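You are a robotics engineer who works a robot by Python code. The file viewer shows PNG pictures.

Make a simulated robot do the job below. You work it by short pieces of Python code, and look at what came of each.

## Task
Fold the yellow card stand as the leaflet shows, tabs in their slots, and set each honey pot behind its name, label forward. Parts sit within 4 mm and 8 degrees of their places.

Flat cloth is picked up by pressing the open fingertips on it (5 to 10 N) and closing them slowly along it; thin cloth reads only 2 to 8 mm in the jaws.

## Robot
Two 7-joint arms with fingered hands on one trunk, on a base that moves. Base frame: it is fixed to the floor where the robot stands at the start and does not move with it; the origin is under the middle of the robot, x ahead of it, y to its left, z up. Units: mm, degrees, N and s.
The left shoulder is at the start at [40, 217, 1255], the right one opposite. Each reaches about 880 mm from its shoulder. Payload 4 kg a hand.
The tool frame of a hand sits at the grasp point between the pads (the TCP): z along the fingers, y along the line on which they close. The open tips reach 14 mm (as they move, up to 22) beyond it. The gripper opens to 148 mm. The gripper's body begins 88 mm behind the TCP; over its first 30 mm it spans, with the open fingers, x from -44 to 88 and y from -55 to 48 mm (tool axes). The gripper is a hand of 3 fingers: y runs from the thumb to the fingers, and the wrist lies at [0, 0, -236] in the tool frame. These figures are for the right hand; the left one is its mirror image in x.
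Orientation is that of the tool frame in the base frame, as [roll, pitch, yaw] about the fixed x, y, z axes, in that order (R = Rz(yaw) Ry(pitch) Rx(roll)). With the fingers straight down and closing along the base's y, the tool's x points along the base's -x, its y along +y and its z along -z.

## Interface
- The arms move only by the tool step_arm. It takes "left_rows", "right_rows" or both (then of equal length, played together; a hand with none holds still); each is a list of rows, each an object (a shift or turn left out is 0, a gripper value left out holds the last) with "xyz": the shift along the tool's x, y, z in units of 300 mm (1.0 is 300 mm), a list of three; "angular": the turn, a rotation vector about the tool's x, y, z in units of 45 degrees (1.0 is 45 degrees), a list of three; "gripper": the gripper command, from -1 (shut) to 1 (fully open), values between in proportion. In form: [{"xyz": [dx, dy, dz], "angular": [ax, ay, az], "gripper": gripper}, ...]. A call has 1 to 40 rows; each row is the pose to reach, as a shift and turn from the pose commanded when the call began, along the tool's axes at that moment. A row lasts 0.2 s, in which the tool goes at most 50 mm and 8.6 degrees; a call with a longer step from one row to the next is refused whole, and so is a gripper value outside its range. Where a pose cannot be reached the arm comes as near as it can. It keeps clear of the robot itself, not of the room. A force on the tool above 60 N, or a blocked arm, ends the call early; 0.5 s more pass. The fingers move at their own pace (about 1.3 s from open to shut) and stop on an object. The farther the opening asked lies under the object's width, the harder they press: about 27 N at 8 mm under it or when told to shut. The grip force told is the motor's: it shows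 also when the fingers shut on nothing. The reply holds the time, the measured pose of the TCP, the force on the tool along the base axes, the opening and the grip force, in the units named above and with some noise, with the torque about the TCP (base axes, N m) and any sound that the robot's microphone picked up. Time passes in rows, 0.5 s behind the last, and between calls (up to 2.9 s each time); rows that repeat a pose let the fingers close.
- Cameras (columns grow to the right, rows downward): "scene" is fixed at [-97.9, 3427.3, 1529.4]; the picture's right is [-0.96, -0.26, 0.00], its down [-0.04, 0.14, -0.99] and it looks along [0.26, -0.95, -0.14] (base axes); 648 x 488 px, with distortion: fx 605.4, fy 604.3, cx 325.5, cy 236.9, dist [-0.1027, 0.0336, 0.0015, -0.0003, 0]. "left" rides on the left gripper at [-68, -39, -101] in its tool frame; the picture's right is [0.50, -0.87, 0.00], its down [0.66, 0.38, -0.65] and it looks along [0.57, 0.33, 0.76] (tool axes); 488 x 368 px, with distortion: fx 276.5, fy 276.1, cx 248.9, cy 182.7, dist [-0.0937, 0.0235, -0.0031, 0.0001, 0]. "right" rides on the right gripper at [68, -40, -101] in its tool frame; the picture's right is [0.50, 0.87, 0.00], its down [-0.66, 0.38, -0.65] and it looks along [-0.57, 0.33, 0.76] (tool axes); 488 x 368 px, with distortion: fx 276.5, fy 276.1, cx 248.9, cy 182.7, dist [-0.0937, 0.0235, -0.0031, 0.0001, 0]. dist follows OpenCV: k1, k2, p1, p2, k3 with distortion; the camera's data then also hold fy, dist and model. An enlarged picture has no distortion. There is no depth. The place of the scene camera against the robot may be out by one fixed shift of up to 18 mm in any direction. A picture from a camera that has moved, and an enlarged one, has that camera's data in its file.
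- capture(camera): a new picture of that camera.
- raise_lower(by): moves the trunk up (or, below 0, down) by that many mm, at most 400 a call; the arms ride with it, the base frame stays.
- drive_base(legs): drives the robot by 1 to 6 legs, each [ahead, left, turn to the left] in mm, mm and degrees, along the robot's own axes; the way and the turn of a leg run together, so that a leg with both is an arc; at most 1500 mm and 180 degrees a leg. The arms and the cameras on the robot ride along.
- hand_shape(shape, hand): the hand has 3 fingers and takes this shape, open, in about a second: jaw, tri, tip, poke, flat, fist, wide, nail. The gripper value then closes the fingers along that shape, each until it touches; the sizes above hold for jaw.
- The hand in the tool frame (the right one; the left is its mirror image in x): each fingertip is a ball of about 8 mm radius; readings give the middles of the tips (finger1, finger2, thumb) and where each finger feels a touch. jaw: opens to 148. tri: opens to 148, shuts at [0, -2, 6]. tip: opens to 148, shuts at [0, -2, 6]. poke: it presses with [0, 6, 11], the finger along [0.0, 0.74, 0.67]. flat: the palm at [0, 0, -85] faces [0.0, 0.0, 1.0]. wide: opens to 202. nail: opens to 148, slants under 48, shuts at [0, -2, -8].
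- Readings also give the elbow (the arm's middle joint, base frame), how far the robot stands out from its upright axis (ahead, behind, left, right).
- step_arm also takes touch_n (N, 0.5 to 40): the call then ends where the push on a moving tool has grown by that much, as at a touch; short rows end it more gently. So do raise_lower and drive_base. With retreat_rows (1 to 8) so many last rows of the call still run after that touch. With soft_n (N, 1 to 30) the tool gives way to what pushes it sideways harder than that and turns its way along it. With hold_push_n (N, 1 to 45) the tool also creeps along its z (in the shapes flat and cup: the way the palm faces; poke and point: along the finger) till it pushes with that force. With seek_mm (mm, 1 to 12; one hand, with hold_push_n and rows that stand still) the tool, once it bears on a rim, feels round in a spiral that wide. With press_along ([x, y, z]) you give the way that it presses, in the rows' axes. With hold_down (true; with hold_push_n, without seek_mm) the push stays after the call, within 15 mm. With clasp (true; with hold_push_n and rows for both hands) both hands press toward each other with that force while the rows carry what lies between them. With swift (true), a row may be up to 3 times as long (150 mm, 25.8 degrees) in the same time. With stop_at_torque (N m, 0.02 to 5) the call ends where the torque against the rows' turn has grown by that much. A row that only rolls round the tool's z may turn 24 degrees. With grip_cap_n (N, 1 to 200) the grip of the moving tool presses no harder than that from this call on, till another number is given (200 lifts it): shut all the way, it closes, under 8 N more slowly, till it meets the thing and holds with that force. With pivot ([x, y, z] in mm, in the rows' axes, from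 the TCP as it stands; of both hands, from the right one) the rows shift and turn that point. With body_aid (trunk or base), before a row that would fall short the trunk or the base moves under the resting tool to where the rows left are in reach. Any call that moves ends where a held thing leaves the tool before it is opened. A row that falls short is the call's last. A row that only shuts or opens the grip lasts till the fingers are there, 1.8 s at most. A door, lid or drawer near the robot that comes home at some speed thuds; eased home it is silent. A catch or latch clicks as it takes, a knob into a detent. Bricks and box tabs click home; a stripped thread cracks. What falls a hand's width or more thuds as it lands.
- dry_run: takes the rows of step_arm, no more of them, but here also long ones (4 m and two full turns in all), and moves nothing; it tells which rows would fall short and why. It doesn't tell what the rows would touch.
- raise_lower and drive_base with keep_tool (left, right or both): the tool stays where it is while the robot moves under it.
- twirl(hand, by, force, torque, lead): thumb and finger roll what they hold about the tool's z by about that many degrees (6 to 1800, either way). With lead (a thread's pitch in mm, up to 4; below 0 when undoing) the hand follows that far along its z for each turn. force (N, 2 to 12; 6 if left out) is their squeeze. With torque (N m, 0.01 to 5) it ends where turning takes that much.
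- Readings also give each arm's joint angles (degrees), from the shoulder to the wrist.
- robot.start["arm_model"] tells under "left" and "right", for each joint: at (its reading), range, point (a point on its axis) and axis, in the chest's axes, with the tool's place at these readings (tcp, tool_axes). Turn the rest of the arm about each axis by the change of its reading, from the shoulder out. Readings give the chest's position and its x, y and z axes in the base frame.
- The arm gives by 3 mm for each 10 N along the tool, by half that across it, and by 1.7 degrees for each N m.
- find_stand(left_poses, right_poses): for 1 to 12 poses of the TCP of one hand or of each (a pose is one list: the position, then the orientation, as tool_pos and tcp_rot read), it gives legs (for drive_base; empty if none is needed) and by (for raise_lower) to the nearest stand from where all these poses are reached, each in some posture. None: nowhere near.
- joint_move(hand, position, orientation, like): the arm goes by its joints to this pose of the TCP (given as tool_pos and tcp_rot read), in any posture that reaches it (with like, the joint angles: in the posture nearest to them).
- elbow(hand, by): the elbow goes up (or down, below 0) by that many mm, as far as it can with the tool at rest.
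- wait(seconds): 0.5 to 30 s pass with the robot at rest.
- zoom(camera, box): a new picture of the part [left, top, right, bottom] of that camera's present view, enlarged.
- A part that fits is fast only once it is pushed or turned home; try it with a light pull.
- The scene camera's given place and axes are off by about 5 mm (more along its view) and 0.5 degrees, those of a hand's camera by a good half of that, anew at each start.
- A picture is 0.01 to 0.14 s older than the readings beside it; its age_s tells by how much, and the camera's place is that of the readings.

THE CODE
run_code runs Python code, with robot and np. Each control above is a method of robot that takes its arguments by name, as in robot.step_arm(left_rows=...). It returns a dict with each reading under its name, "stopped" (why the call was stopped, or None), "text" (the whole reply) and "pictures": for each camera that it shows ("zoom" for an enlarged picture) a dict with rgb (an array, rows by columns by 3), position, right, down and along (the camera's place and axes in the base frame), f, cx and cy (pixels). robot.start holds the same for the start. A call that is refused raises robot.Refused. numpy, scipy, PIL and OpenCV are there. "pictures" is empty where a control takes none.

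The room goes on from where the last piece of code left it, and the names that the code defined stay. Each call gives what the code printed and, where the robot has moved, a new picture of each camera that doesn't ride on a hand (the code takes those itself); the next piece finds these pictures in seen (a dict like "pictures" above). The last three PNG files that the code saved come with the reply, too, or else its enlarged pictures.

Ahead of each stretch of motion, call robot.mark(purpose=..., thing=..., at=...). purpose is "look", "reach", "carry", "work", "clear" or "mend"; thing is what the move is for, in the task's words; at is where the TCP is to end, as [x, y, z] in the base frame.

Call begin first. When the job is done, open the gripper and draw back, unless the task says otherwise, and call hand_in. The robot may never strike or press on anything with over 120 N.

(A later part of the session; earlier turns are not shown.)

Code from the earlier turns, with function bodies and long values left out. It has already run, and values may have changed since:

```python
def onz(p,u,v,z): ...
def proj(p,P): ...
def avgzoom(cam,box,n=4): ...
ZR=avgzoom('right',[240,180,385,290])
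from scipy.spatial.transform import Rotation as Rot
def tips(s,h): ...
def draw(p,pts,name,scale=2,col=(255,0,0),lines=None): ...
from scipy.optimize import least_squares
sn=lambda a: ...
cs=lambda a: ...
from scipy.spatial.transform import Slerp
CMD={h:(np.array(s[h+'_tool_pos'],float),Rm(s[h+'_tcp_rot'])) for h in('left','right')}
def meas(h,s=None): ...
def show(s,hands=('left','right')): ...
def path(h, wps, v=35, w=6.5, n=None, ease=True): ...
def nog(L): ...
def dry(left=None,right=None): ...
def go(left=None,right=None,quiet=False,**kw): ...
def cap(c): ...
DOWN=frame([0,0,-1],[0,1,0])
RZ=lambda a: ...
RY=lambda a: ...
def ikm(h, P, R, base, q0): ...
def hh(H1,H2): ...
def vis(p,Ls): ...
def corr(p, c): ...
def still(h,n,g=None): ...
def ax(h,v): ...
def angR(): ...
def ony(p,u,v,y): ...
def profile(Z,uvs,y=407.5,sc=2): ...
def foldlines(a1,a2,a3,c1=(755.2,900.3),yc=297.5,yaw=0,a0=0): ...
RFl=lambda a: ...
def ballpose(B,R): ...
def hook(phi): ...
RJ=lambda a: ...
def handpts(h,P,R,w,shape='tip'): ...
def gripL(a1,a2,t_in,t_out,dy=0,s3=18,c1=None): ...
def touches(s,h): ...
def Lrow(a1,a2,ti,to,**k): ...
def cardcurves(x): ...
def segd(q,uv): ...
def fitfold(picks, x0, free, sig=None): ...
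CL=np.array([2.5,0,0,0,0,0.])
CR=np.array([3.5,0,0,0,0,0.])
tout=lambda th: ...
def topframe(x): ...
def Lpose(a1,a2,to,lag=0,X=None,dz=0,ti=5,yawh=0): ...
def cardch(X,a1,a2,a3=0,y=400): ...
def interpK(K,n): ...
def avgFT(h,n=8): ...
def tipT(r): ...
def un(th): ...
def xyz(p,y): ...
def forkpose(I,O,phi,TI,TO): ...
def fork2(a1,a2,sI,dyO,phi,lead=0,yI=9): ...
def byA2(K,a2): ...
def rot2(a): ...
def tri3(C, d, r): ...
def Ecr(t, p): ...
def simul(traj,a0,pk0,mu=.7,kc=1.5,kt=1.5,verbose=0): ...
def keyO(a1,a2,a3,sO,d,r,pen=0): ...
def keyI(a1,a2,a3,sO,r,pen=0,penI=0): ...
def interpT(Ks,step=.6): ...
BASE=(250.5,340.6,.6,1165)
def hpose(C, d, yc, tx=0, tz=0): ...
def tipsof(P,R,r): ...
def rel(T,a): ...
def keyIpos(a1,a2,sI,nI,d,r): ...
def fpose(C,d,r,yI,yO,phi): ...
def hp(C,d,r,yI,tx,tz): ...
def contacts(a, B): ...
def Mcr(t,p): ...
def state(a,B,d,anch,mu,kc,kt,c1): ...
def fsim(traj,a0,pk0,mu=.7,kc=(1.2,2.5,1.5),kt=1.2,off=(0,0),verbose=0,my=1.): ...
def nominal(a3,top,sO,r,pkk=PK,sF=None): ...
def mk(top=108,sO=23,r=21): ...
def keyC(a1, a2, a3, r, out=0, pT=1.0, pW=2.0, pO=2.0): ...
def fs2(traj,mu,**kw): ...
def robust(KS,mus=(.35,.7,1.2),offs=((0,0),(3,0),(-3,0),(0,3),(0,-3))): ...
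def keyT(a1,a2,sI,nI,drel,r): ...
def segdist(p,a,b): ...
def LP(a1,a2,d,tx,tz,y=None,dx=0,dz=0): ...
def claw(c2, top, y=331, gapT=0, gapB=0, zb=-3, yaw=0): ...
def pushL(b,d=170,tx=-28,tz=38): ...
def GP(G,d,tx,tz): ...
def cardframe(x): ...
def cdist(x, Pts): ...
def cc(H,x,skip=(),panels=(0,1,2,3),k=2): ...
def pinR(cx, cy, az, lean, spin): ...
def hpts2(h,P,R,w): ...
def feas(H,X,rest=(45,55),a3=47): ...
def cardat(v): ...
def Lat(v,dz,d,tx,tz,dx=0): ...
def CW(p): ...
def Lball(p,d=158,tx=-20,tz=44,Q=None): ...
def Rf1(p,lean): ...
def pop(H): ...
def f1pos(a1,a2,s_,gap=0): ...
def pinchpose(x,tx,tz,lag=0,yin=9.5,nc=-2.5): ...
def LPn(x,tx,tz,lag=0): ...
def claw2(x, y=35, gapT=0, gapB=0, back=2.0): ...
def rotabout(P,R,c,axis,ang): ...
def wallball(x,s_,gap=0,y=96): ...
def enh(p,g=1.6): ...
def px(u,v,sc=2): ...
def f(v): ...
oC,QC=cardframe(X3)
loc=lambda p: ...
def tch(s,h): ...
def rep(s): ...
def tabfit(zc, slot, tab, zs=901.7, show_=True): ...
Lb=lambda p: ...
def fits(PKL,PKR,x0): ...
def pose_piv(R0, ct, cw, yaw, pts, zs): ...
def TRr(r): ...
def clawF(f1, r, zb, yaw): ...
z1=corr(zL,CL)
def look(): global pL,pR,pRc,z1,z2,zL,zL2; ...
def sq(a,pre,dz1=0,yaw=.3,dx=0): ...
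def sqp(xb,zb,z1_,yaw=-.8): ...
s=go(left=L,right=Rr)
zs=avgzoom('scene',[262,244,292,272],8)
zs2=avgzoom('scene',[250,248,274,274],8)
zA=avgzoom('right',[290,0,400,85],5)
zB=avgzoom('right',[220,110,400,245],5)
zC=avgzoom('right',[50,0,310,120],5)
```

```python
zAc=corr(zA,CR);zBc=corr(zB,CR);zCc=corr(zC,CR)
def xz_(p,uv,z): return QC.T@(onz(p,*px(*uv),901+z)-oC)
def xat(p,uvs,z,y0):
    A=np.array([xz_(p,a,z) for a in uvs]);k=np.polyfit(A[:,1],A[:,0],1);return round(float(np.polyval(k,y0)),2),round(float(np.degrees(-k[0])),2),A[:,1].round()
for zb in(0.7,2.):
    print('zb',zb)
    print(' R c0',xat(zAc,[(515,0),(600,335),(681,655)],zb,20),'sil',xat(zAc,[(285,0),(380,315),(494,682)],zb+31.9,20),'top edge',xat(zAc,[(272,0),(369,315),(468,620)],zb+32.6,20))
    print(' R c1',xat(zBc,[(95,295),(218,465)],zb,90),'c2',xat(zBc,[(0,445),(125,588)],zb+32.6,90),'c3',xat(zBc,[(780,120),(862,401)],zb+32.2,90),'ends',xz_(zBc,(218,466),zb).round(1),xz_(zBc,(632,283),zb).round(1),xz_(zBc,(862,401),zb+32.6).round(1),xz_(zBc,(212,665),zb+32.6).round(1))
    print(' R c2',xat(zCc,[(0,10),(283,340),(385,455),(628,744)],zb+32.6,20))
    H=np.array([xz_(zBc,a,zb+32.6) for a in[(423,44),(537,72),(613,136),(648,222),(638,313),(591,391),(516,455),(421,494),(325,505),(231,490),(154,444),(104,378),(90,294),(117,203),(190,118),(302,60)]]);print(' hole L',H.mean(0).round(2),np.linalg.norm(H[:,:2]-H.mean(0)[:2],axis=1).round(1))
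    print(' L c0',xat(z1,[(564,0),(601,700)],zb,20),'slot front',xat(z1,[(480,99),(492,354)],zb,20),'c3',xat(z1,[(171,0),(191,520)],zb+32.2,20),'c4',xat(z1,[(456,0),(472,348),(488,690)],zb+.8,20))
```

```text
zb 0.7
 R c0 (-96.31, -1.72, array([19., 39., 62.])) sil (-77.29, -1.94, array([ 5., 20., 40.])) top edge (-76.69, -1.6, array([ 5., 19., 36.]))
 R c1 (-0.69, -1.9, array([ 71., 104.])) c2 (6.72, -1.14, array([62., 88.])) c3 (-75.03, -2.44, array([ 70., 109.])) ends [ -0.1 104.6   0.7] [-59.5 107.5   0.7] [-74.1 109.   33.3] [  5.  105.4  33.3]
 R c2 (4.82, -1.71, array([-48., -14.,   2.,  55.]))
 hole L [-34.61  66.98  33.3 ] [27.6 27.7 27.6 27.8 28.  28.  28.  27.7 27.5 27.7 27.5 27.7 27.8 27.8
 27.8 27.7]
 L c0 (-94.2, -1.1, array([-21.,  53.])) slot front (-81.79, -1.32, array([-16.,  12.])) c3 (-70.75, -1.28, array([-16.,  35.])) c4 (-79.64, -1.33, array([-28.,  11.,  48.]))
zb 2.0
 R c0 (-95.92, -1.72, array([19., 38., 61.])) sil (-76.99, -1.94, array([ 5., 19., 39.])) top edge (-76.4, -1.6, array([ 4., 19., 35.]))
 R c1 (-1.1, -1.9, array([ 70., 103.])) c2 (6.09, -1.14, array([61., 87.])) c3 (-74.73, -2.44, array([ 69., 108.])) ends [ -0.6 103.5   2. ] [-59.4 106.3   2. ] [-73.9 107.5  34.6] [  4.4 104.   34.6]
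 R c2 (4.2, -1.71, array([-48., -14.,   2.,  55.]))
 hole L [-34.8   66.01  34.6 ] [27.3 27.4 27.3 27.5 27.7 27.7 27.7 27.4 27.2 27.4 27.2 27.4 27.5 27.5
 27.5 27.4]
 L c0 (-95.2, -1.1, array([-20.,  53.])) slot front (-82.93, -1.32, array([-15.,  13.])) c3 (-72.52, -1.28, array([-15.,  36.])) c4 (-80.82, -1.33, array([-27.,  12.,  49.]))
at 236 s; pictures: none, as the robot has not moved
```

```python
oT=CW([-36.6,-3.5,34.6]);QT=QC@RZ(-1.7)
TW=lambda p:oT+QT@np.array(p,float)
lt=lambda p:(QT.T@(np.array(p)-oT)).round(1)
def abc(A,B,lean,zC=None):
    # finger2 at A, finger1 at B (top frame), thumb behind; lean raises the thumb
    A=np.array(A,float);B=np.array(B,float);r=np.linalg.norm(A-B)/1.732
    yaw=np.degrees(np.arctan2(-(A-B)[0],(A-B)[1]))
    R=QT@RZ(yaw)@RY(-lean)@RZ(90)@DOWN
    P=TW((A+B)/2)-R@np.array([0,r/2,6.]);return P,R,r
HL=handpts('left',*meas('left'),8)
q0=np.array(s['right_joint angles'],float)
for A,B,lean in(((-20,116,-7),(-2,20,-7),9.3),((-16,116,-7),(-2,20,-7),9.3),((-24,116,-7),(-4,20,-7),9.3)):
    P,R,r=abc(A,B,lean);print('r',round(r,1),'TCP',lt(P),[lt(P+R@t) for t in TRr(r)],'thumb shut on wall',[lt(P+R@np.array([0,-k,6])) for k in(30,33)])
    for w_ in(2*r-16,116): print('   w',round(w_),hh(HL,handpts('right',P,R,w_)),[lt(P+R@t) for t in TRr(w_/2+8)])
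    print('   ik',[np.round(a,1) for a in ikm('right',P,R,BASE,q0)])
print([lt(t) for t in tips(s,'left')],[lt(t) for t in tips(s,'right')])
```

```text
r 56.4 TCP [15.4 72.9  3.5] [array([-2., 20., -7.]), array([-20., 116.,  -7.]), array([71. , 83.4,  6.7])] thumb shut on wall [array([45.4, 78.6,  2.4]), array([48.4, 79.1,  2.9])]
   w 97 (18.5, 'fA1', 'fB2') [array([-2., 20., -7.]), array([-20., 116.,  -7.]), array([71. , 83.4,  6.7])]
   w 116 (12.7, 'fA1', 'fB2') [array([-5.1, 10.9, -7.8]), array([-26.2, 123.3,  -7.8]), array([80.4, 85.1,  8.2])]
   ik [array([ 102.7,    8.6, -106.4,   95.9, -113.6,   87.7,   59.3]), np.float64(0.0), array([ 651.8,  100.8, 1239.1])]
r 56.0 TCP [17.4 71.8  3.4] [array([-2., 20., -7.]), array([-16., 116.,  -7.]), array([73. , 80. ,  6.6])] thumb shut on wall [array([47.6, 76.3,  2.4]), array([50.6, 76.7,  2.9])]
   w 96 (22.3, 'fA1', 'fB2') [array([-2., 20., -7.]), array([-16., 116.,  -7.]), array([73. , 80. ,  6.6])]
   w 116 (16.6, 'fA1', 'fB2') [array([-5.6, 10.7, -7.8]), array([-22.1, 123.8,  -7.8]), array([82.8, 81.4,  8.2])]
   ik [array([ 102.6,    8.5, -106.4,   95.4, -113.7,   88.1,   61.1]), np.float64(0.0), array([ 651.9,  101.3, 1238.8])]
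r 56.6 TCP [12.4 73.5  3.5] [array([-4., 20., -7.]), array([-24., 116.,  -7.]), array([68. , 85.1,  6.7])] thumb shut on wall [array([42.3, 79.7,  2.4]), array([45.2, 80.3,  2.9])]
   w 97 (14.8, 'fA1', 'fB2') [array([-4., 20., -7.]), array([-24., 116.,  -7.]), array([68. , 85.1,  6.7])]
   w 116 (9.0, 'fA1', 'fB2') [array([-6.9, 11.1, -7.8]), array([-30.2, 123. ,  -7.8]), array([77.1, 87. ,  8.2])]
   ik [array([ 102.7,    8.6, -106.4,   96.5, -113.6,   87.5,   58.9]), np.float64(0.0), array([ 651.7,  100.6, 1239.5])]
[array([-53.4,  68.9, -10.5]), array([-54.3,  82.5, -25.7]), array([-70. ,  69.9, -24.3])] [array([-34.3,  50.5,   9.4]), array([ 47.5, 101.3,   3.8]), array([47.7,  4.2,  4.1])]
at 236 s; pictures: none, as the robot has not moved
```

```python
PG,RG,rG=abc((-20,116,-7),(-2,20,-7),9.3)
P0,R0=CMD['right']
Rmid=Slerp([0,1],Rot.from_matrix(np.array([R0,RG])))(.12).as_matrix()
wr=[(P0+QC@np.array([4.5,0,5]),R0,None),(P0+QC@np.array([7,0,14]),R0,None),(P0+QC@np.array([9,3,24]),Rmid,None),(PG+[0,0,24],RG,114.)]
Rr=path('right',wr,v=12,w=7);print(len(Rr))
Rr=[(P,R,None if g<96.5 else (105. if g<109 else 114.)) for P,R,g in Rr]
print(min(hh(HL,handpts('right',P,R,g or 96))[0] for P,R,g in Rr),[round(min(lt(P+R@t)[2] for t in TRr(60)),1) for P,R,g in Rr])
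L=[Lb([x_,80,5.5]) for x_ in(-85.2,-85.8,-86.4,-87)];L+=[L[-1]]*(len(Rr)-len(L))
t=dry(right=Rr)
if 'every row' in t:
    robot.mark(purpose='mend',thing='top of the card stand',at=[float(a) for a in wr[-1][0]])
    s=go(left=L,right=Rr);rep(s)
    pR=cap('right');pRc=corr(pR,CR)
    ang=np.radians(np.arange(17)*22.5+11.25)
    TL=[np.array([TW([27.4*np.cos(a),y+27.4*np.sin(a),0]) for a in ang]) for y in(-70,0,70)]+[np.array([TW(p) for p in np.linspace(a,b,12)]) for a,b in(((-41,-110,0),(-41,110,0)),((-41,110,0),(40.6,110,0)),((40.6,110,0),(40.6,-110,0)),((40.6,-110,0),(-41,-110,0)))]
    draw(pRc,None,'r.png',2,lines=vis(pRc,TL));draw(cap('left'),None,'l.png',2)
```

```text
14
10.9 [np.float64(3.7), np.float64(11.7), np.float64(19.7), np.float64(22.4), np.float64(22.5), np.float64(22.5), np.float64(22.3), np.float64(21.4), np.float64(20.5), np.float64(19.6), np.float64(18.7), np.float64(18.0), np.float64(17.3), np.float64(16.7)]
every row is in reach
right fingertips at the last pose, as now bent (base frame): [[720.0, 319.0, 952.0], [716.0, 415.0, 952.0], [800.0, 368.0, 966.0]]
t 238.9 stopped: None
  left pos [669.8, 383.8, 919.1] rot [150.8, 48.9, 78.8] F [-0.7, -0.1, 7.9] M [0.06, -0.09, 0.0] w 8.2 gf 0.0
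    tips [[-10.2, 5.7, 6.4], [11.3, 7.0, 6.0], [0.4, -13.1, 6.1]] q [42.0, 45.7, -53.9, 134.3, -141.3, 64.7, -120.7]
  right pos [744.3, 366.2, 961.8] rot [-171.0, 0.0, -88.2] F [0.5, 0.2, 0.6] M [0.01, 0.01, -0.01] w 112.0 gf 0.1
    tips [[56.4, 31.0, 6.1], [-55.4, 32.5, 6.5], [-0.9, -65.3, 6.0]] q [104.9, 9.4, -104.3, 96.3, -112.5, 90.4, 57.7]
  > left_touch: [-, [18.3, 6.3, 11.4], -]
  > left joints allow a turn about the tool's z of: [110.0, -340.0]
  > right joints allow a turn about the tool's z of: [140.0, -230.0]
left [array([-88.5,  66.6,  23.9]), array([-86.4,  81.3,   8.4]), array([-105. ,   68.1,   10.1])] touch [None, array([-84.3,  82. ,  -0.2]), None]
  cmd-meas [ 0.4 -0.5 -3.2] [ 0.3  0.3 -0.5]
right [array([-40.7,   7.1,  49.9]), array([-58.8, 117.5,  49.3]), array([44.8, 78. , 65.1])] touch None
  cmd-meas [1.  1.5 1.3] [ 0.3 -0.1 -0.3]
at 239 s; pictures: scene, r.png, l.png
```

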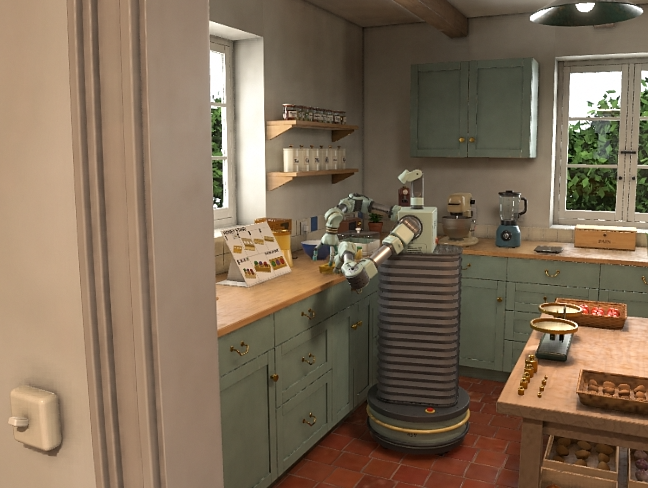

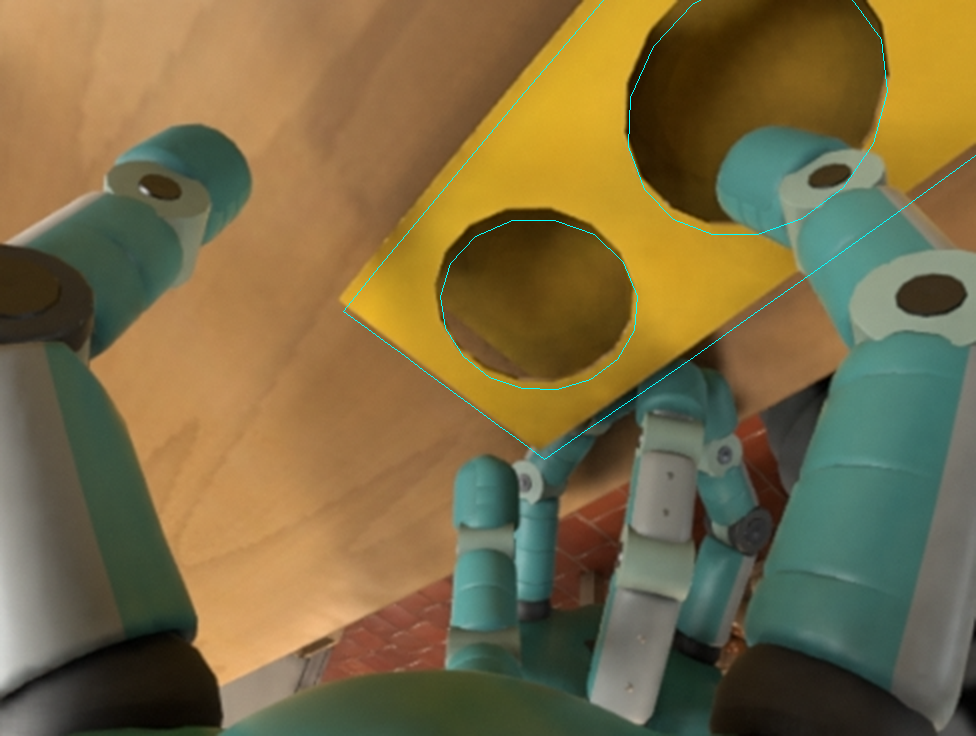

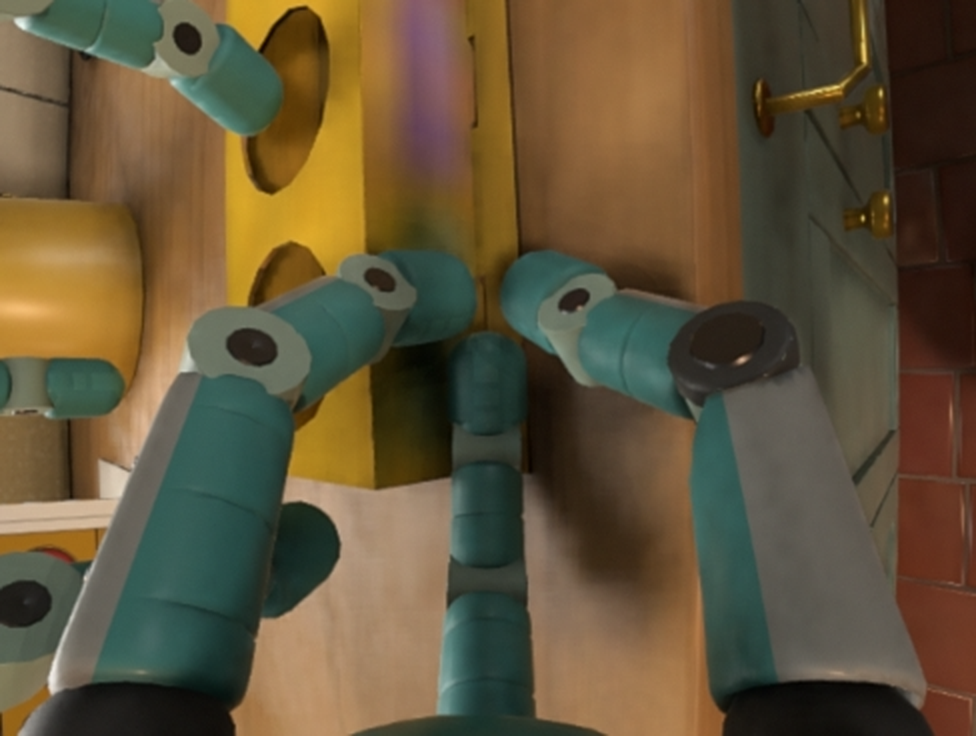

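```python
def fittop(p,picks,free=(0,1,3),sc=2):
    def curves(v):
        o=oT+QT@np.array(v[:3]);Q=QT@RZ(v[3]);W=lambda a:o+np.array(a,float)@Q.T
        C={'h'+k:W([[27.4*np.cos(a),y+27.4*np.sin(a),0] for a in ang]) for k,y in(('R',-70),('M',0),('L',70))}
        C['c3']=W(np.linspace((-41,-120,-.7),(-41,120,-.7),25));C['c2']=W(np.linspace((40.6,-120,0),(40.6,120,0),25))
        C['tL']=W(np.linspace((-50,110,0),(50,110,0),11));C['tR']=W(np.linspace((-50,-110,0),(50,-110,0),11));return C
    def f(y):
        v=np.zeros(4);v[list(free)]=y;C=curves(v);r=[]
        for names,u,w in picks:
            for nm in names.split('+'):
                Pv=vis(p,[C[nm]]);r.append(segd(proj(p,Pv[0] if Pv else C[nm]),px(u,w,sc))*300/p['f'])
        return r
    o=least_squares(f,np.zeros(len(free)),loss='soft_l1');v=np.zeros(4);v[list(free)]=o.x
    return v,float(np.sqrt(np.mean(np.square(o.fun)))),curves(v)
PK=[('hL',535,208),('hL',635,295),('hL',540,381),('hL',435,290),('hM',624,110),('hM',690,0),('hM',888,70),('hM',715,222),('hM',650,190),('c2',583,0),('c2+tL',339,299),('tL+c3',543,451),('c3',715,330),('c3',976,142)]
for fr in((0,1,3),(0,1,2,3)):
    v,e,_=fittop(pRc,PK,fr);print(v.round(1),round(e,2))
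print([lt(t) for t in tips(s,'right')])
```

```text
[ 2.6 -1.6  0.  -0.3] 1.41
[ 2.7 -1.6  0.1 -0.2] 1.43
[array([-4.4, 10.5, 15.3]), array([-25.8, 120.2,  14.7]), array([78.9, 83.9, 30.5])]
at 239 s; pictures: none, as the robot has not moved
```

```python
PG2=PG+QT@np.array([1.8,0,.8])
Rr=nog(path('right',[(PG2,RG,None)],v=6));print(len(Rr))
L=nog(path('left',[Lb([-86.6,80,1.5])],n=len(Rr)))
robot.mark(purpose='mend',thing='top of the card stand',at=[float(a) for a in PG2])
s=go(left=L,right=Rr,quiet=True)
print(s['stopped'],s['right_wrist_force'],s['left_wrist_force'],touches(s,'right'),[lt(t) for t in tips(s,'right')])
if not s['stopped'] and np.linalg.norm(s['right_wrist_force'])<3:
    s=go(right=still('right',3,0.),grip_cap_n=200);show(s,['left']);rep(s)
    print([lt(t) for t in tips(s,'right')],[None if t is None else lt(t) for t in touches(s,'right') or []])
draw(cap('right'),None,'r.png',2);draw(cap('left'),None,'l.png',2)
```

```text
6
None [0.5, 0.9, -0.1] [-0.5, 1.6, 11.7] None [array([-2.7, 10.7, -8.4]), array([-23.9, 120.5,  -9. ]), array([80.7, 83.9,  6.8])]
t 244.8 stopped: None
  right pos [748.7, 366.8, 942.1] rot [-170.5, 0.5, -89.3] F [4.2, 3.4, 5.2] M [0.03, -0.09, -0.67] w 43.0 gf 26.8
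    tips [[27.6, 11.9, 0.2], [-27.4, 8.9, 0.5], [-0.5, -12.6, 0.9]] q [102.6, 9.2, -105.3, 95.8, -114.5, 88.7, 59.8]
  > left_mean force: [-0.84, 0.73, 13.48]
  > left_touch: [[-30.0, 24.9, -14.5], [17.6, 3.5, 10.0], -]
  > right_mean force: [0.94, 0.91, 0.69]
  > right_touch: [[41.9, 21.6, -24.6], [-44.3, 24.6, -35.7], [-1.5, -10.9, 6.2]]
  > right joints allow a turn about the tool's z of: [140.0, -230.0]
t 244.8 stopped: None
  left pos [668.2, 382.2, 919.1] rot [150.0, 48.9, 78.2] F [-3.3, 0.1, 15.7] M [0.13, -0.2, 0.02] w 8.4 gf 0.1
    tips [[-9.7, 4.9, 6.3], [10.1, 5.2, 4.9], [0.4, -13.1, 6.1]] q [41.8, 45.7, -54.0, 134.4, -141.8, 64.4, -120.8]
  > left_mean force: [-0.84, 0.73, 13.48]
  > left_touch: [[-30.0, 24.9, -14.5], [17.6, 3.5, 10.0], -]
  > right_mean force: [0.94, 0.91, 0.69]
  > right_touch: [[41.9, 21.6, -24.6], [-44.3, 24.6, -35.7], [-1.5, -10.9, 6.2]]
  > right joints allow a turn about the tool's z of: [140.0, -230.0]
left [array([-90.7,  65. ,  23.4]), array([-89.9,  79. ,   9.4]), array([-106.3,   66.3,   10. ])] touch [array([-83.1,  72.1,  57.1]), array([-88.7,  79.9,   0.3]), None]
  cmd-meas [ 2.4  1.  -7.2] [ 0.6  0.5 -0.8]
right [array([-23.5,  39.6,  38.7]), array([-27.7,  94.5,  39.4]), array([-3.1, 70.6, 42.3])] touch [array([-35.1,  23.4,  61.4]), array([-51.2, 108.2,  72.6]), array([-4. , 71.5, 36.8])]
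  cmd-meas [-1.7  0.7 -2.2] [-0.2  0.3 -1.5]
[array([11.8, 43.4,  4.1]), array([ 6. , 98.2,  4.8]), array([31.3, 75. ,  7.7])] [array([ 0.7, 26.9, 26.8]), array([-17.9, 111.2,  38. ]), array([30.4, 76. ,  2.2])]
at 245 s; pictures: scene, r.png, l.png
```

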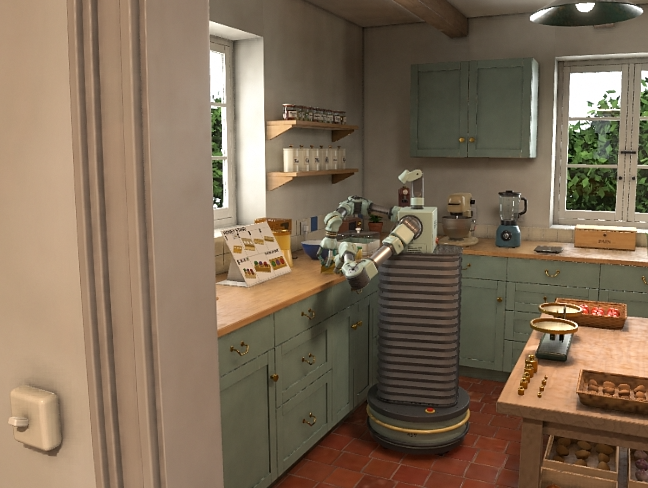

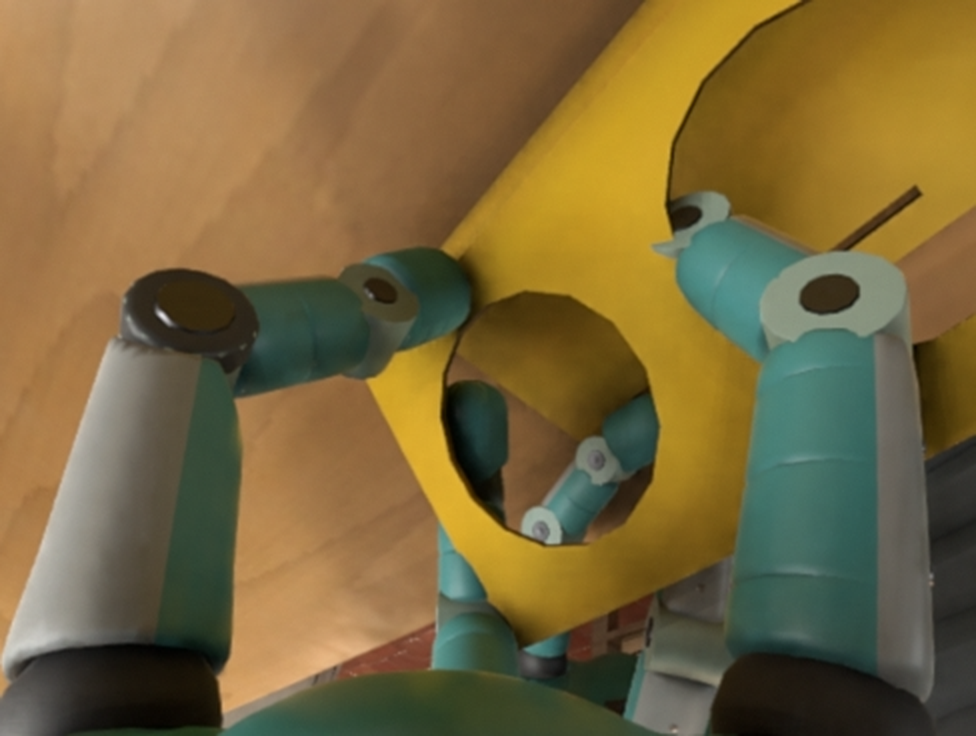

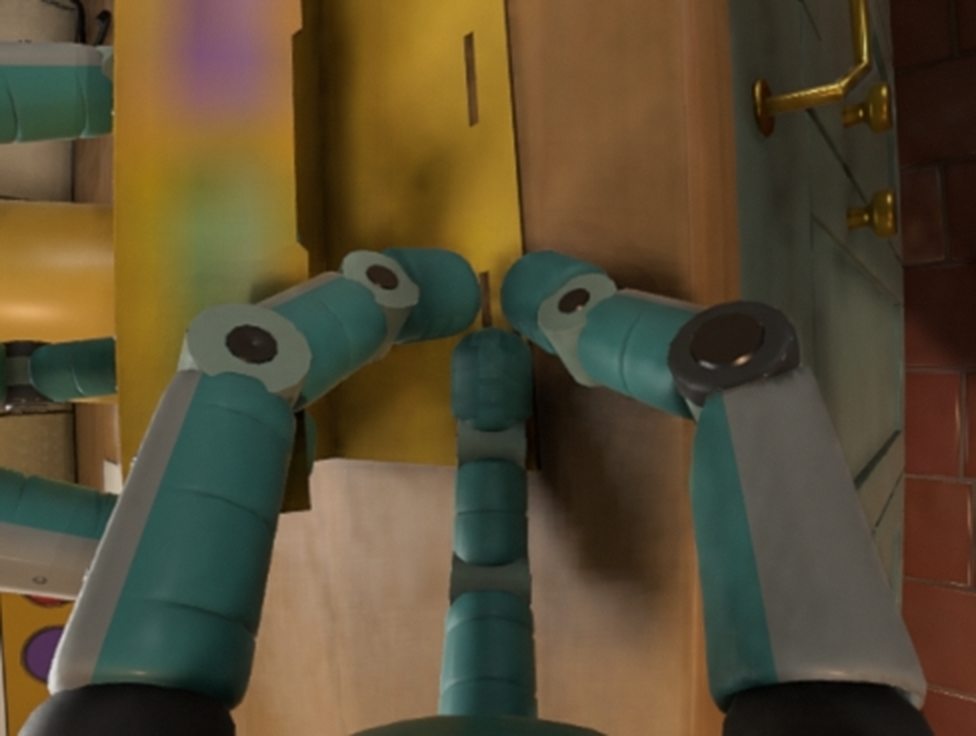

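```python
print(s['text'].split('\n')[-3:])
XN=np.r_[CW([-3,-3.5,1]),-8.5,0,0,86,56.5,90];XN[2]=902
P0,R0=CMD['right'];oN,QN=cardframe(XN)
c2w=lambda a:oN+QN@np.array([33*cs(a),0,33*sn(a)])
def carry(a,back,sh=(0,0,0)):
    Rr_=Rot.from_rotvec(QN[:,1]*np.radians(back)).as_matrix()
    return c2w(a)+Rr_@(P0-c2w(86))+QN@np.array(sh,float),Rr_@R0
XM=XN.copy();XM[6:]=[52,82.5,55]
print('now',cc(handpts('right',P0,R0,70),XN,k=3))
for dx in(8,12,16,20):
  for dy in(0,-4):
    P,R=carry(52,8,(dx,dy,2));o=[]
    for up in(0,15,30,45,60): o.append(cc(handpts('right',P-R[:,2]*up,R,126),XM,k=1)[0])
    print(dx,dy,o)
P,R=carry(52,8,(14,0,2));print([loc(P+R@t) for t in TRr(71)],hh(HL,handpts('right',P,R,126)),ikm('right',P,R,BASE,q0)[:2])
draw(corr(cap('right'),CR),None,'r.png',2,lines=vis(corr(cap('right'),CR),list(cardcurves(XN).values())))
draw(corr(cap('left'),CL),None,'l.png',2,lines=vis(corr(cap('left'),CL),list(cardcurves(XN).values())))
```

```text
['stands out: [556.0, 276.0, 539.0, 306.0]', 'chest position: [251.8, 342.8, 1165.6]', 'chest axes: [[1.0, 0.0078, -0.0026], [-0.0078, 1.0, -0.0013], [0.0026, 0.0013, 1.0]]']
now [(-5.9, 'fA1', 2), (-5.4, 'fB0', 2), (-5.4, 'fB0', 3)]
8 0 [(-1.4, 'fB0', 2), (0.4, 'fB1', 2), (2.4, 'fA1', 2), (3.0, 'fA2', 2), (7.5, 'fB2', 2)]
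8 -4 [(-5.4, 'fB0', 2), (-3.2, 'fB1', 2), (-1.5, 'fB1', 2), (1.2, 'fB2', 2), (4.0, 'fB2', 2)]
12 0 [(-1.0, 'fB0', 2), (1.1, 'fB1', 2), (3.2, 'fB1', 2), (5.5, 'fB2', 2), (7.7, 'fB2', 2)]
12 -4 [(-4.8, 'fB0', 2), (-2.8, 'fB1', 2), (-0.4, 'fB1', 2), (1.6, 'fB2', 2), (4.3, 'fB2', 2)]
16 0 [(0.0, 'fB0', 2), (1.7, 'fB1', 2), (3.8, 'fB1', 2), (6.0, 'fB2', 2), (8.9, 'fB2', 2)]
16 -4 [(-3.9, 'fB1', 2), (-2.0, 'fB1', 2), (-0.2, 'fB1', 2), (2.1, 'fB2', 2), (5.7, 'fB2', 2)]
20 0 [(0.3, 'fB1', 2), (2.6, 'fB1', 2), (4.5, 'fB1', 2), (6.4, 'fB2', 2), (10.6, 'fB2', 2)]
20 -4 [(-3.5, 'fB1', 2), (-1.4, 'fB1', 2), (0.8, 'fB1', 2), (2.5, 'fB2', 2), (7.8, 'fB2', 2)]
[array([-9.9,  1.9, 28.1]), array([-28.7, 123.4,  31.2]), array([85.9, 78.9, 32.3])] (43.3, 'fA1', 'fB2') (array([  99.29,    7.63, -104.15,   80.07, -106.65,   92.35,   41.4 ]), 0.0004669302291285387)
at 245 s; pictures: r.png, l.png
```

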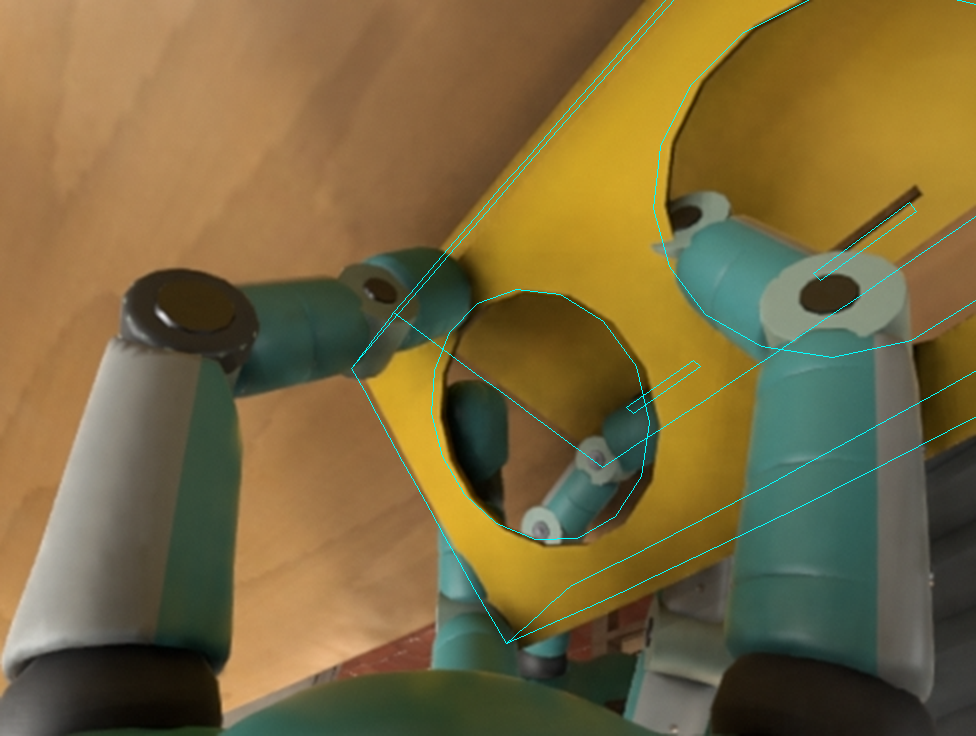

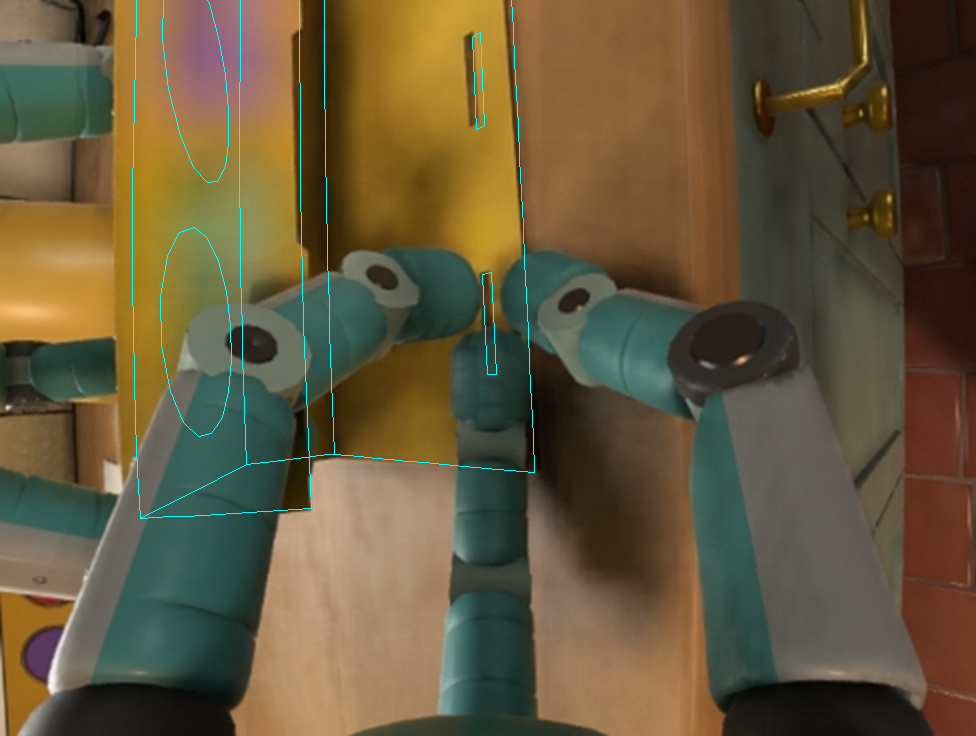

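```python
for w_ in(126,138):
 for dx in(12,16,20):
  for dy in(4,8):
    P,R=carry(52,8,(dx,dy,2));o=[]
    for up in(0,15,30,45):
        H=handpts('right',P-R[:,2]*up,R,w_)
        o.append((cc(H,XM,skip=('fB0','fB1','fB2'),k=1)[0][:2],cc(H,XM,skip=('fA0','fA1','fA2'),k=1)[0][0]))
    print(w_,dx,dy,o)
```

```text
126 12 4 [((3.8, 'fA1'), 2.9), ((4.8, 'fA1'), 5.1), ((5.5, 'fA1'), 7.0), ((6.1, 'fA2'), 9.5)]
126 12 8 [((0.6, 'fA1'), 6.8), ((2.3, 'fA1'), 8.9), ((4.2, 'fA2'), 10.8), ((4.8, 'fA2'), 13.4)]
126 16 4 [((4.1, 'fA1'), 3.7), ((6.1, 'fA2'), 5.6), ((9.2, 'fA1'), 7.7), ((9.9, 'fA2'), 9.9)]
126 16 8 [((1.2, 'fA1'), 7.4), ((3.7, 'fA2'), 9.5), ((6.8, 'fA2'), 11.7), ((8.4, 'fA2'), 13.9)]
126 20 4 [((0.9, 'fA2'), 4.3), ((2.9, 'fA2'), 6.5), ((11.2, 'fA2'), 8.3), ((13.6, 'fA2'), 10.3)]
126 20 8 [((-1.3, 'fA1'), 8.2), ((0.7, 'fA2'), 10.2), ((7.5, 'fA2'), 12.2), ((11.9, 'fA2'), 14.3)]
138 12 4 [((4.4, 'fA1'), 3.6), ((5.5, 'fA1'), 6.2), ((5.0, 'fA1'), 9.0), ((5.1, 'fA2'), 12.4)]
138 12 8 [((1.9, 'fA1'), 7.3), ((3.4, 'fA1'), 9.9), ((4.1, 'fA1'), 13.0), ((4.6, 'fA2'), 16.1)]
138 16 4 [((7.4, 'fA1'), 4.3), ((9.0, 'fA1'), 7.3), ((8.9, 'fA1'), 9.8), ((9.1, 'fA2'), 13.0)]
138 16 8 [((4.1, 'fA1'), 8.1), ((6.5, 'fA1'), 10.9), ((7.9, 'fA1'), 13.6), ((8.5, 'fA2'), 16.6)]
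138 20 4 [((3.6, 'fA2'), 5.4), ((6.3, 'fA2'), 7.9), ((12.8, 'fA1'), 10.9), ((13.1, 'fA2'), 14.0)]
138 20 8 [((2.1, 'fA1'), 9.0), ((5.2, 'fA2'), 11.8), ((11.5, 'fA1'), 14.5), ((12.3, 'fA2'), 17.7)]
at 245 s; pictures: none, as the robot has not moved
```

```python
Rr=[carry(86-34*u,8*u)+(None,) for u in(.08,.25,.47,.7,.9,1)]
Rr+=[carry(52,8,(16*u,5*u,4*u))+(138.,) for u in(0,.1,.35,.65,.9,1,1)]
robot.mark(purpose='mend',thing='top of the card stand',at=[float(a) for a in Rr[-1][0]])
s=go(right=Rr);show(s,['left']);rep(s)
draw(cap('right'),None,'r.png',2);draw(cap('left'),None,'l.png',2)
```

```text
t 249.0 stopped: None
  right pos [779.7, 366.2, 939.3] rot [-178.8, 1.6, -88.3] F [0.7, -0.8, 0.8] M [-0.02, 0.03, 0.02] w 140.9 gf 0.1
    tips [[70.5, 40.7, 5.8], [-66.1, 38.4, 6.1], [-0.1, -76.9, 5.6]] q [100.3, 7.2, -105.0, 79.5, -105.0, 91.5, 41.3]
  > left_touch: [-, [17.1, 4.5, 10.8], -]
  > right joints allow a turn about the tool's z of: [160.0, -210.0]
t 249.0 stopped: None
  left pos [669.1, 383.0, 918.7] rot [150.2, 49.0, 78.4] F [-4.8, -0.8, 16.3] M [0.11, -0.08, 0.03] w 7.7 gf 0.3
    tips [[-9.7, 5.3, 6.1], [9.7, 6.1, 6.4], [0.4, -13.1, 6.1]] q [41.8, 45.7, -54.0, 134.3, -141.4, 64.4, -120.8]
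  > left_touch: [-, [17.1, 4.5, 10.8], -]
  > right joints allow a turn about the tool's z of: [160.0, -210.0]
left [array([-89.6,  66.1,  23.3]), array([-87.7,  78.8,   8.7]), array([-105.5,   67.2,    9.7])] touch [None, array([-86.7,  80.1,   0.1]), None]
  cmd-meas [ 1.5  0.2 -6.8] [ 0.6  0.6 -0.7]
right [array([-14.4,  -4. ,  29.7]), array([-32.3, 131.4,  33.2]), array([91.5, 83.1, 34.3])] touch None
  cmd-meas [2.6 1.1 0.2] [ 0.2  0.1 -0.3]
at 249 s; pictures: scene, r.png, l.png
```

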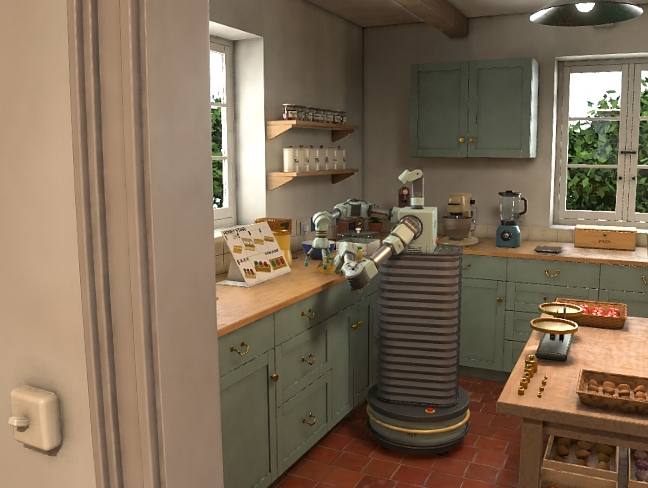

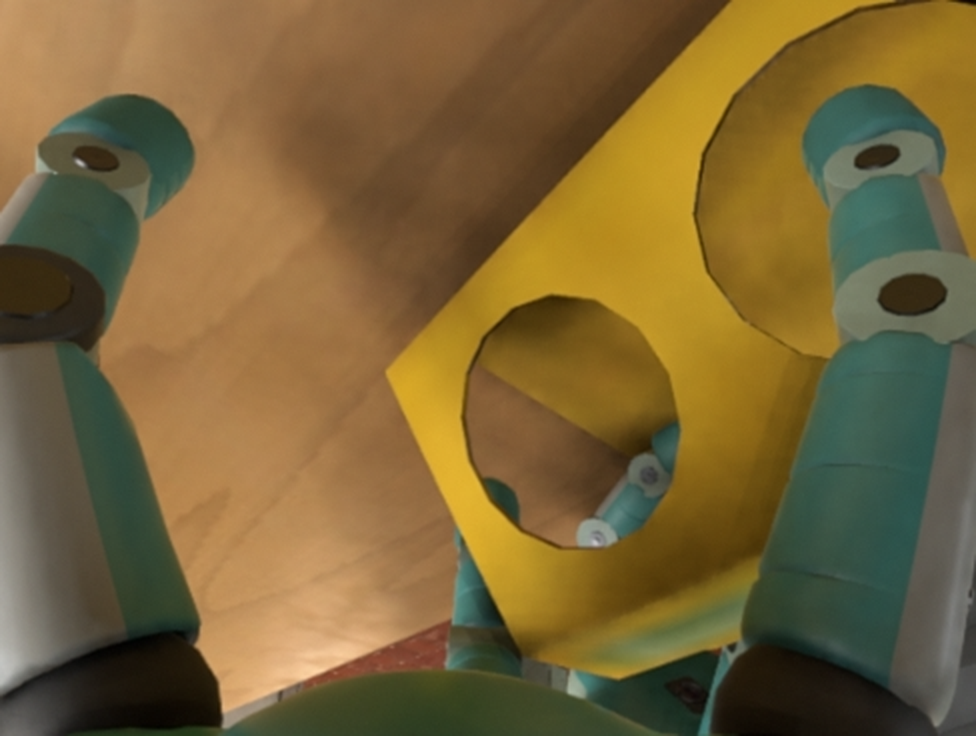

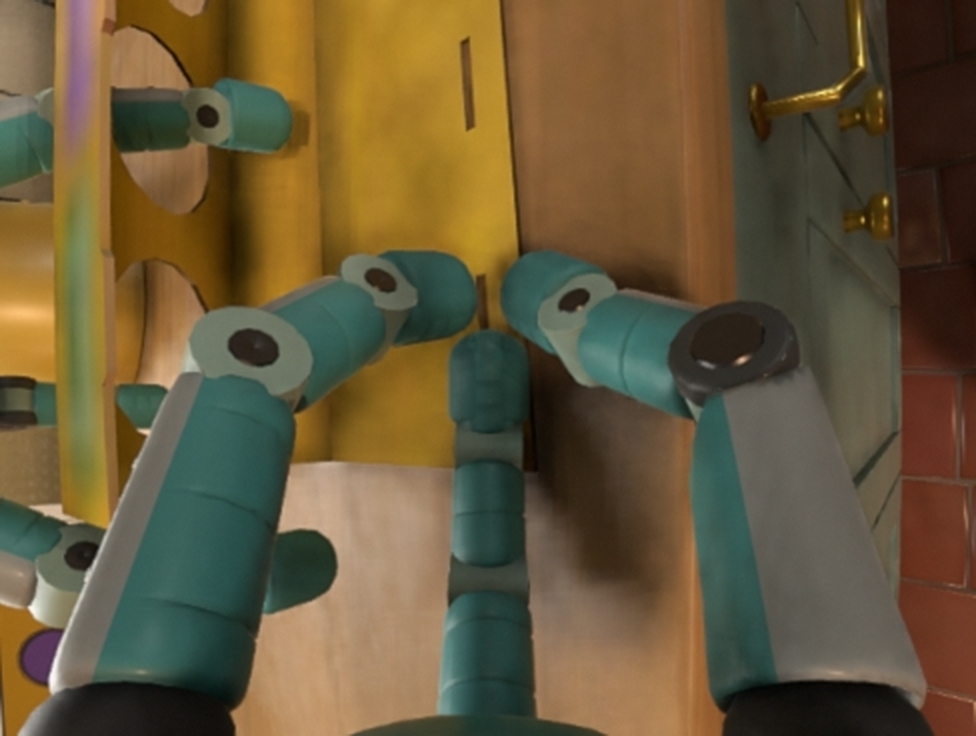

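```python
pR=cap('right');pL=cap('left');pRc=corr(pR,CR);pLc=corr(pL,CL)
PKR=[(pRc,2,[('c2',730,0),('c2',560,181),('c2+tL',387,372),('tL+c3',522,655),('fL+c4',618,678),('c4',742,642),('hL',555,295),('hL',645,335),('hL',680,440),('hL',640,530),('hL',560,548),('hL',480,485),('hL',462,410),('hL',490,330),('hM',695,215),('hM',735,92),('hM',860,8),('hM',750,320),('hM',815,357),('bL',480,365),('bL',630,455)])]
PKL=[(pLc,2,[('c1',315,0),('c1+bL',327,461),('c0',499,0),('c0',520,250),('c0+bL',531,468),('sM',461,38),('sM',470,36),('sM',476,128),('sM',467,130),('c2',220,0),('c2',236,305),('hM',130,27),('hM',205,195),('hM',180,212),('hL',150,260),('hL',200,305),('c4',104,0),('c4',112,480),('c3',54,0),('c3',62,515)])]
F=fits(PKL,PKR,XM)
draw(pRc,None,'r.png',2,lines=vis(pRc,list(cardcurves(F['LR']).values())))
draw(pLc,None,'l.png',2,lines=vis(pLc,list(cardcurves(F['LR']).values())))
for k in('L','R','LR'):
    C=cardcurves(F[k]);print(k,[(n,loc(C[n][17])) for n in('c0','c1','c2','c3','c4')])
```

```text
L [755.5 295.2 902.   -6.3   0.    0.   52.3  75.2  59.3] 1.91 top 127.5 c4 [-61.7  86.4]
L [754.4 294.8 904.   -7.   -0.6   0.6  48.   79.5  58.1] 1.21 top 127.5 c4 [-60.   85.5]
R [757.  292.  902.   -7.1   0.    0.   47.5  80.9  56. ] 1.26 top 128.4 c4 [-60.8  85.3]
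R [758.1 291.1 902.5  -7.   -0.8   0.2  49.   79.3  55. ] 0.79 top 128.4 c4 [-61.5  86.4]
LR [755.8 292.3 902.   -7.2   0.    0.   46.1  80.8  58. ] 2.27 top 126.9 c4 [-58.6  85.6]
LR [756.7 291.8 902.6  -7.1  -0.3   1.7  45.3  80.7  56.9] 1.79 top 126.0 c4 [-57.3  87.2]
L [('c0', array([-95.7,  43.8,   1.5])), ('c1', array([-1.2, 43.5,  2.5])), ('c2', array([20.3, 43.6, 27. ])), ('c3', array([-29.8,  44.4,  90.9])), ('c4', array([-62.1,  44.5,  87.4]))]
R [('c0', array([-91.6,  40.5,   0.5])), ('c1', array([ 2.9, 40.2,  0.9])), ('c2', array([24.2, 40.5, 25.6])), ('c3', array([-26.5,  41.5,  89. ])), ('c4', array([-58.9,  41.6,  87. ]))]
LR [('c0', array([-92.9,  41.3,  -1.6])), ('c1', array([ 1.6, 40.8,  1.3])), ('c2', array([23.8, 40.8, 25.1])), ('c3', array([-25.9,  41.5,  89.3])), ('c4', array([-58.3,  41.6,  86.7]))]
at 249 s; pictures: r.png, l.png
```

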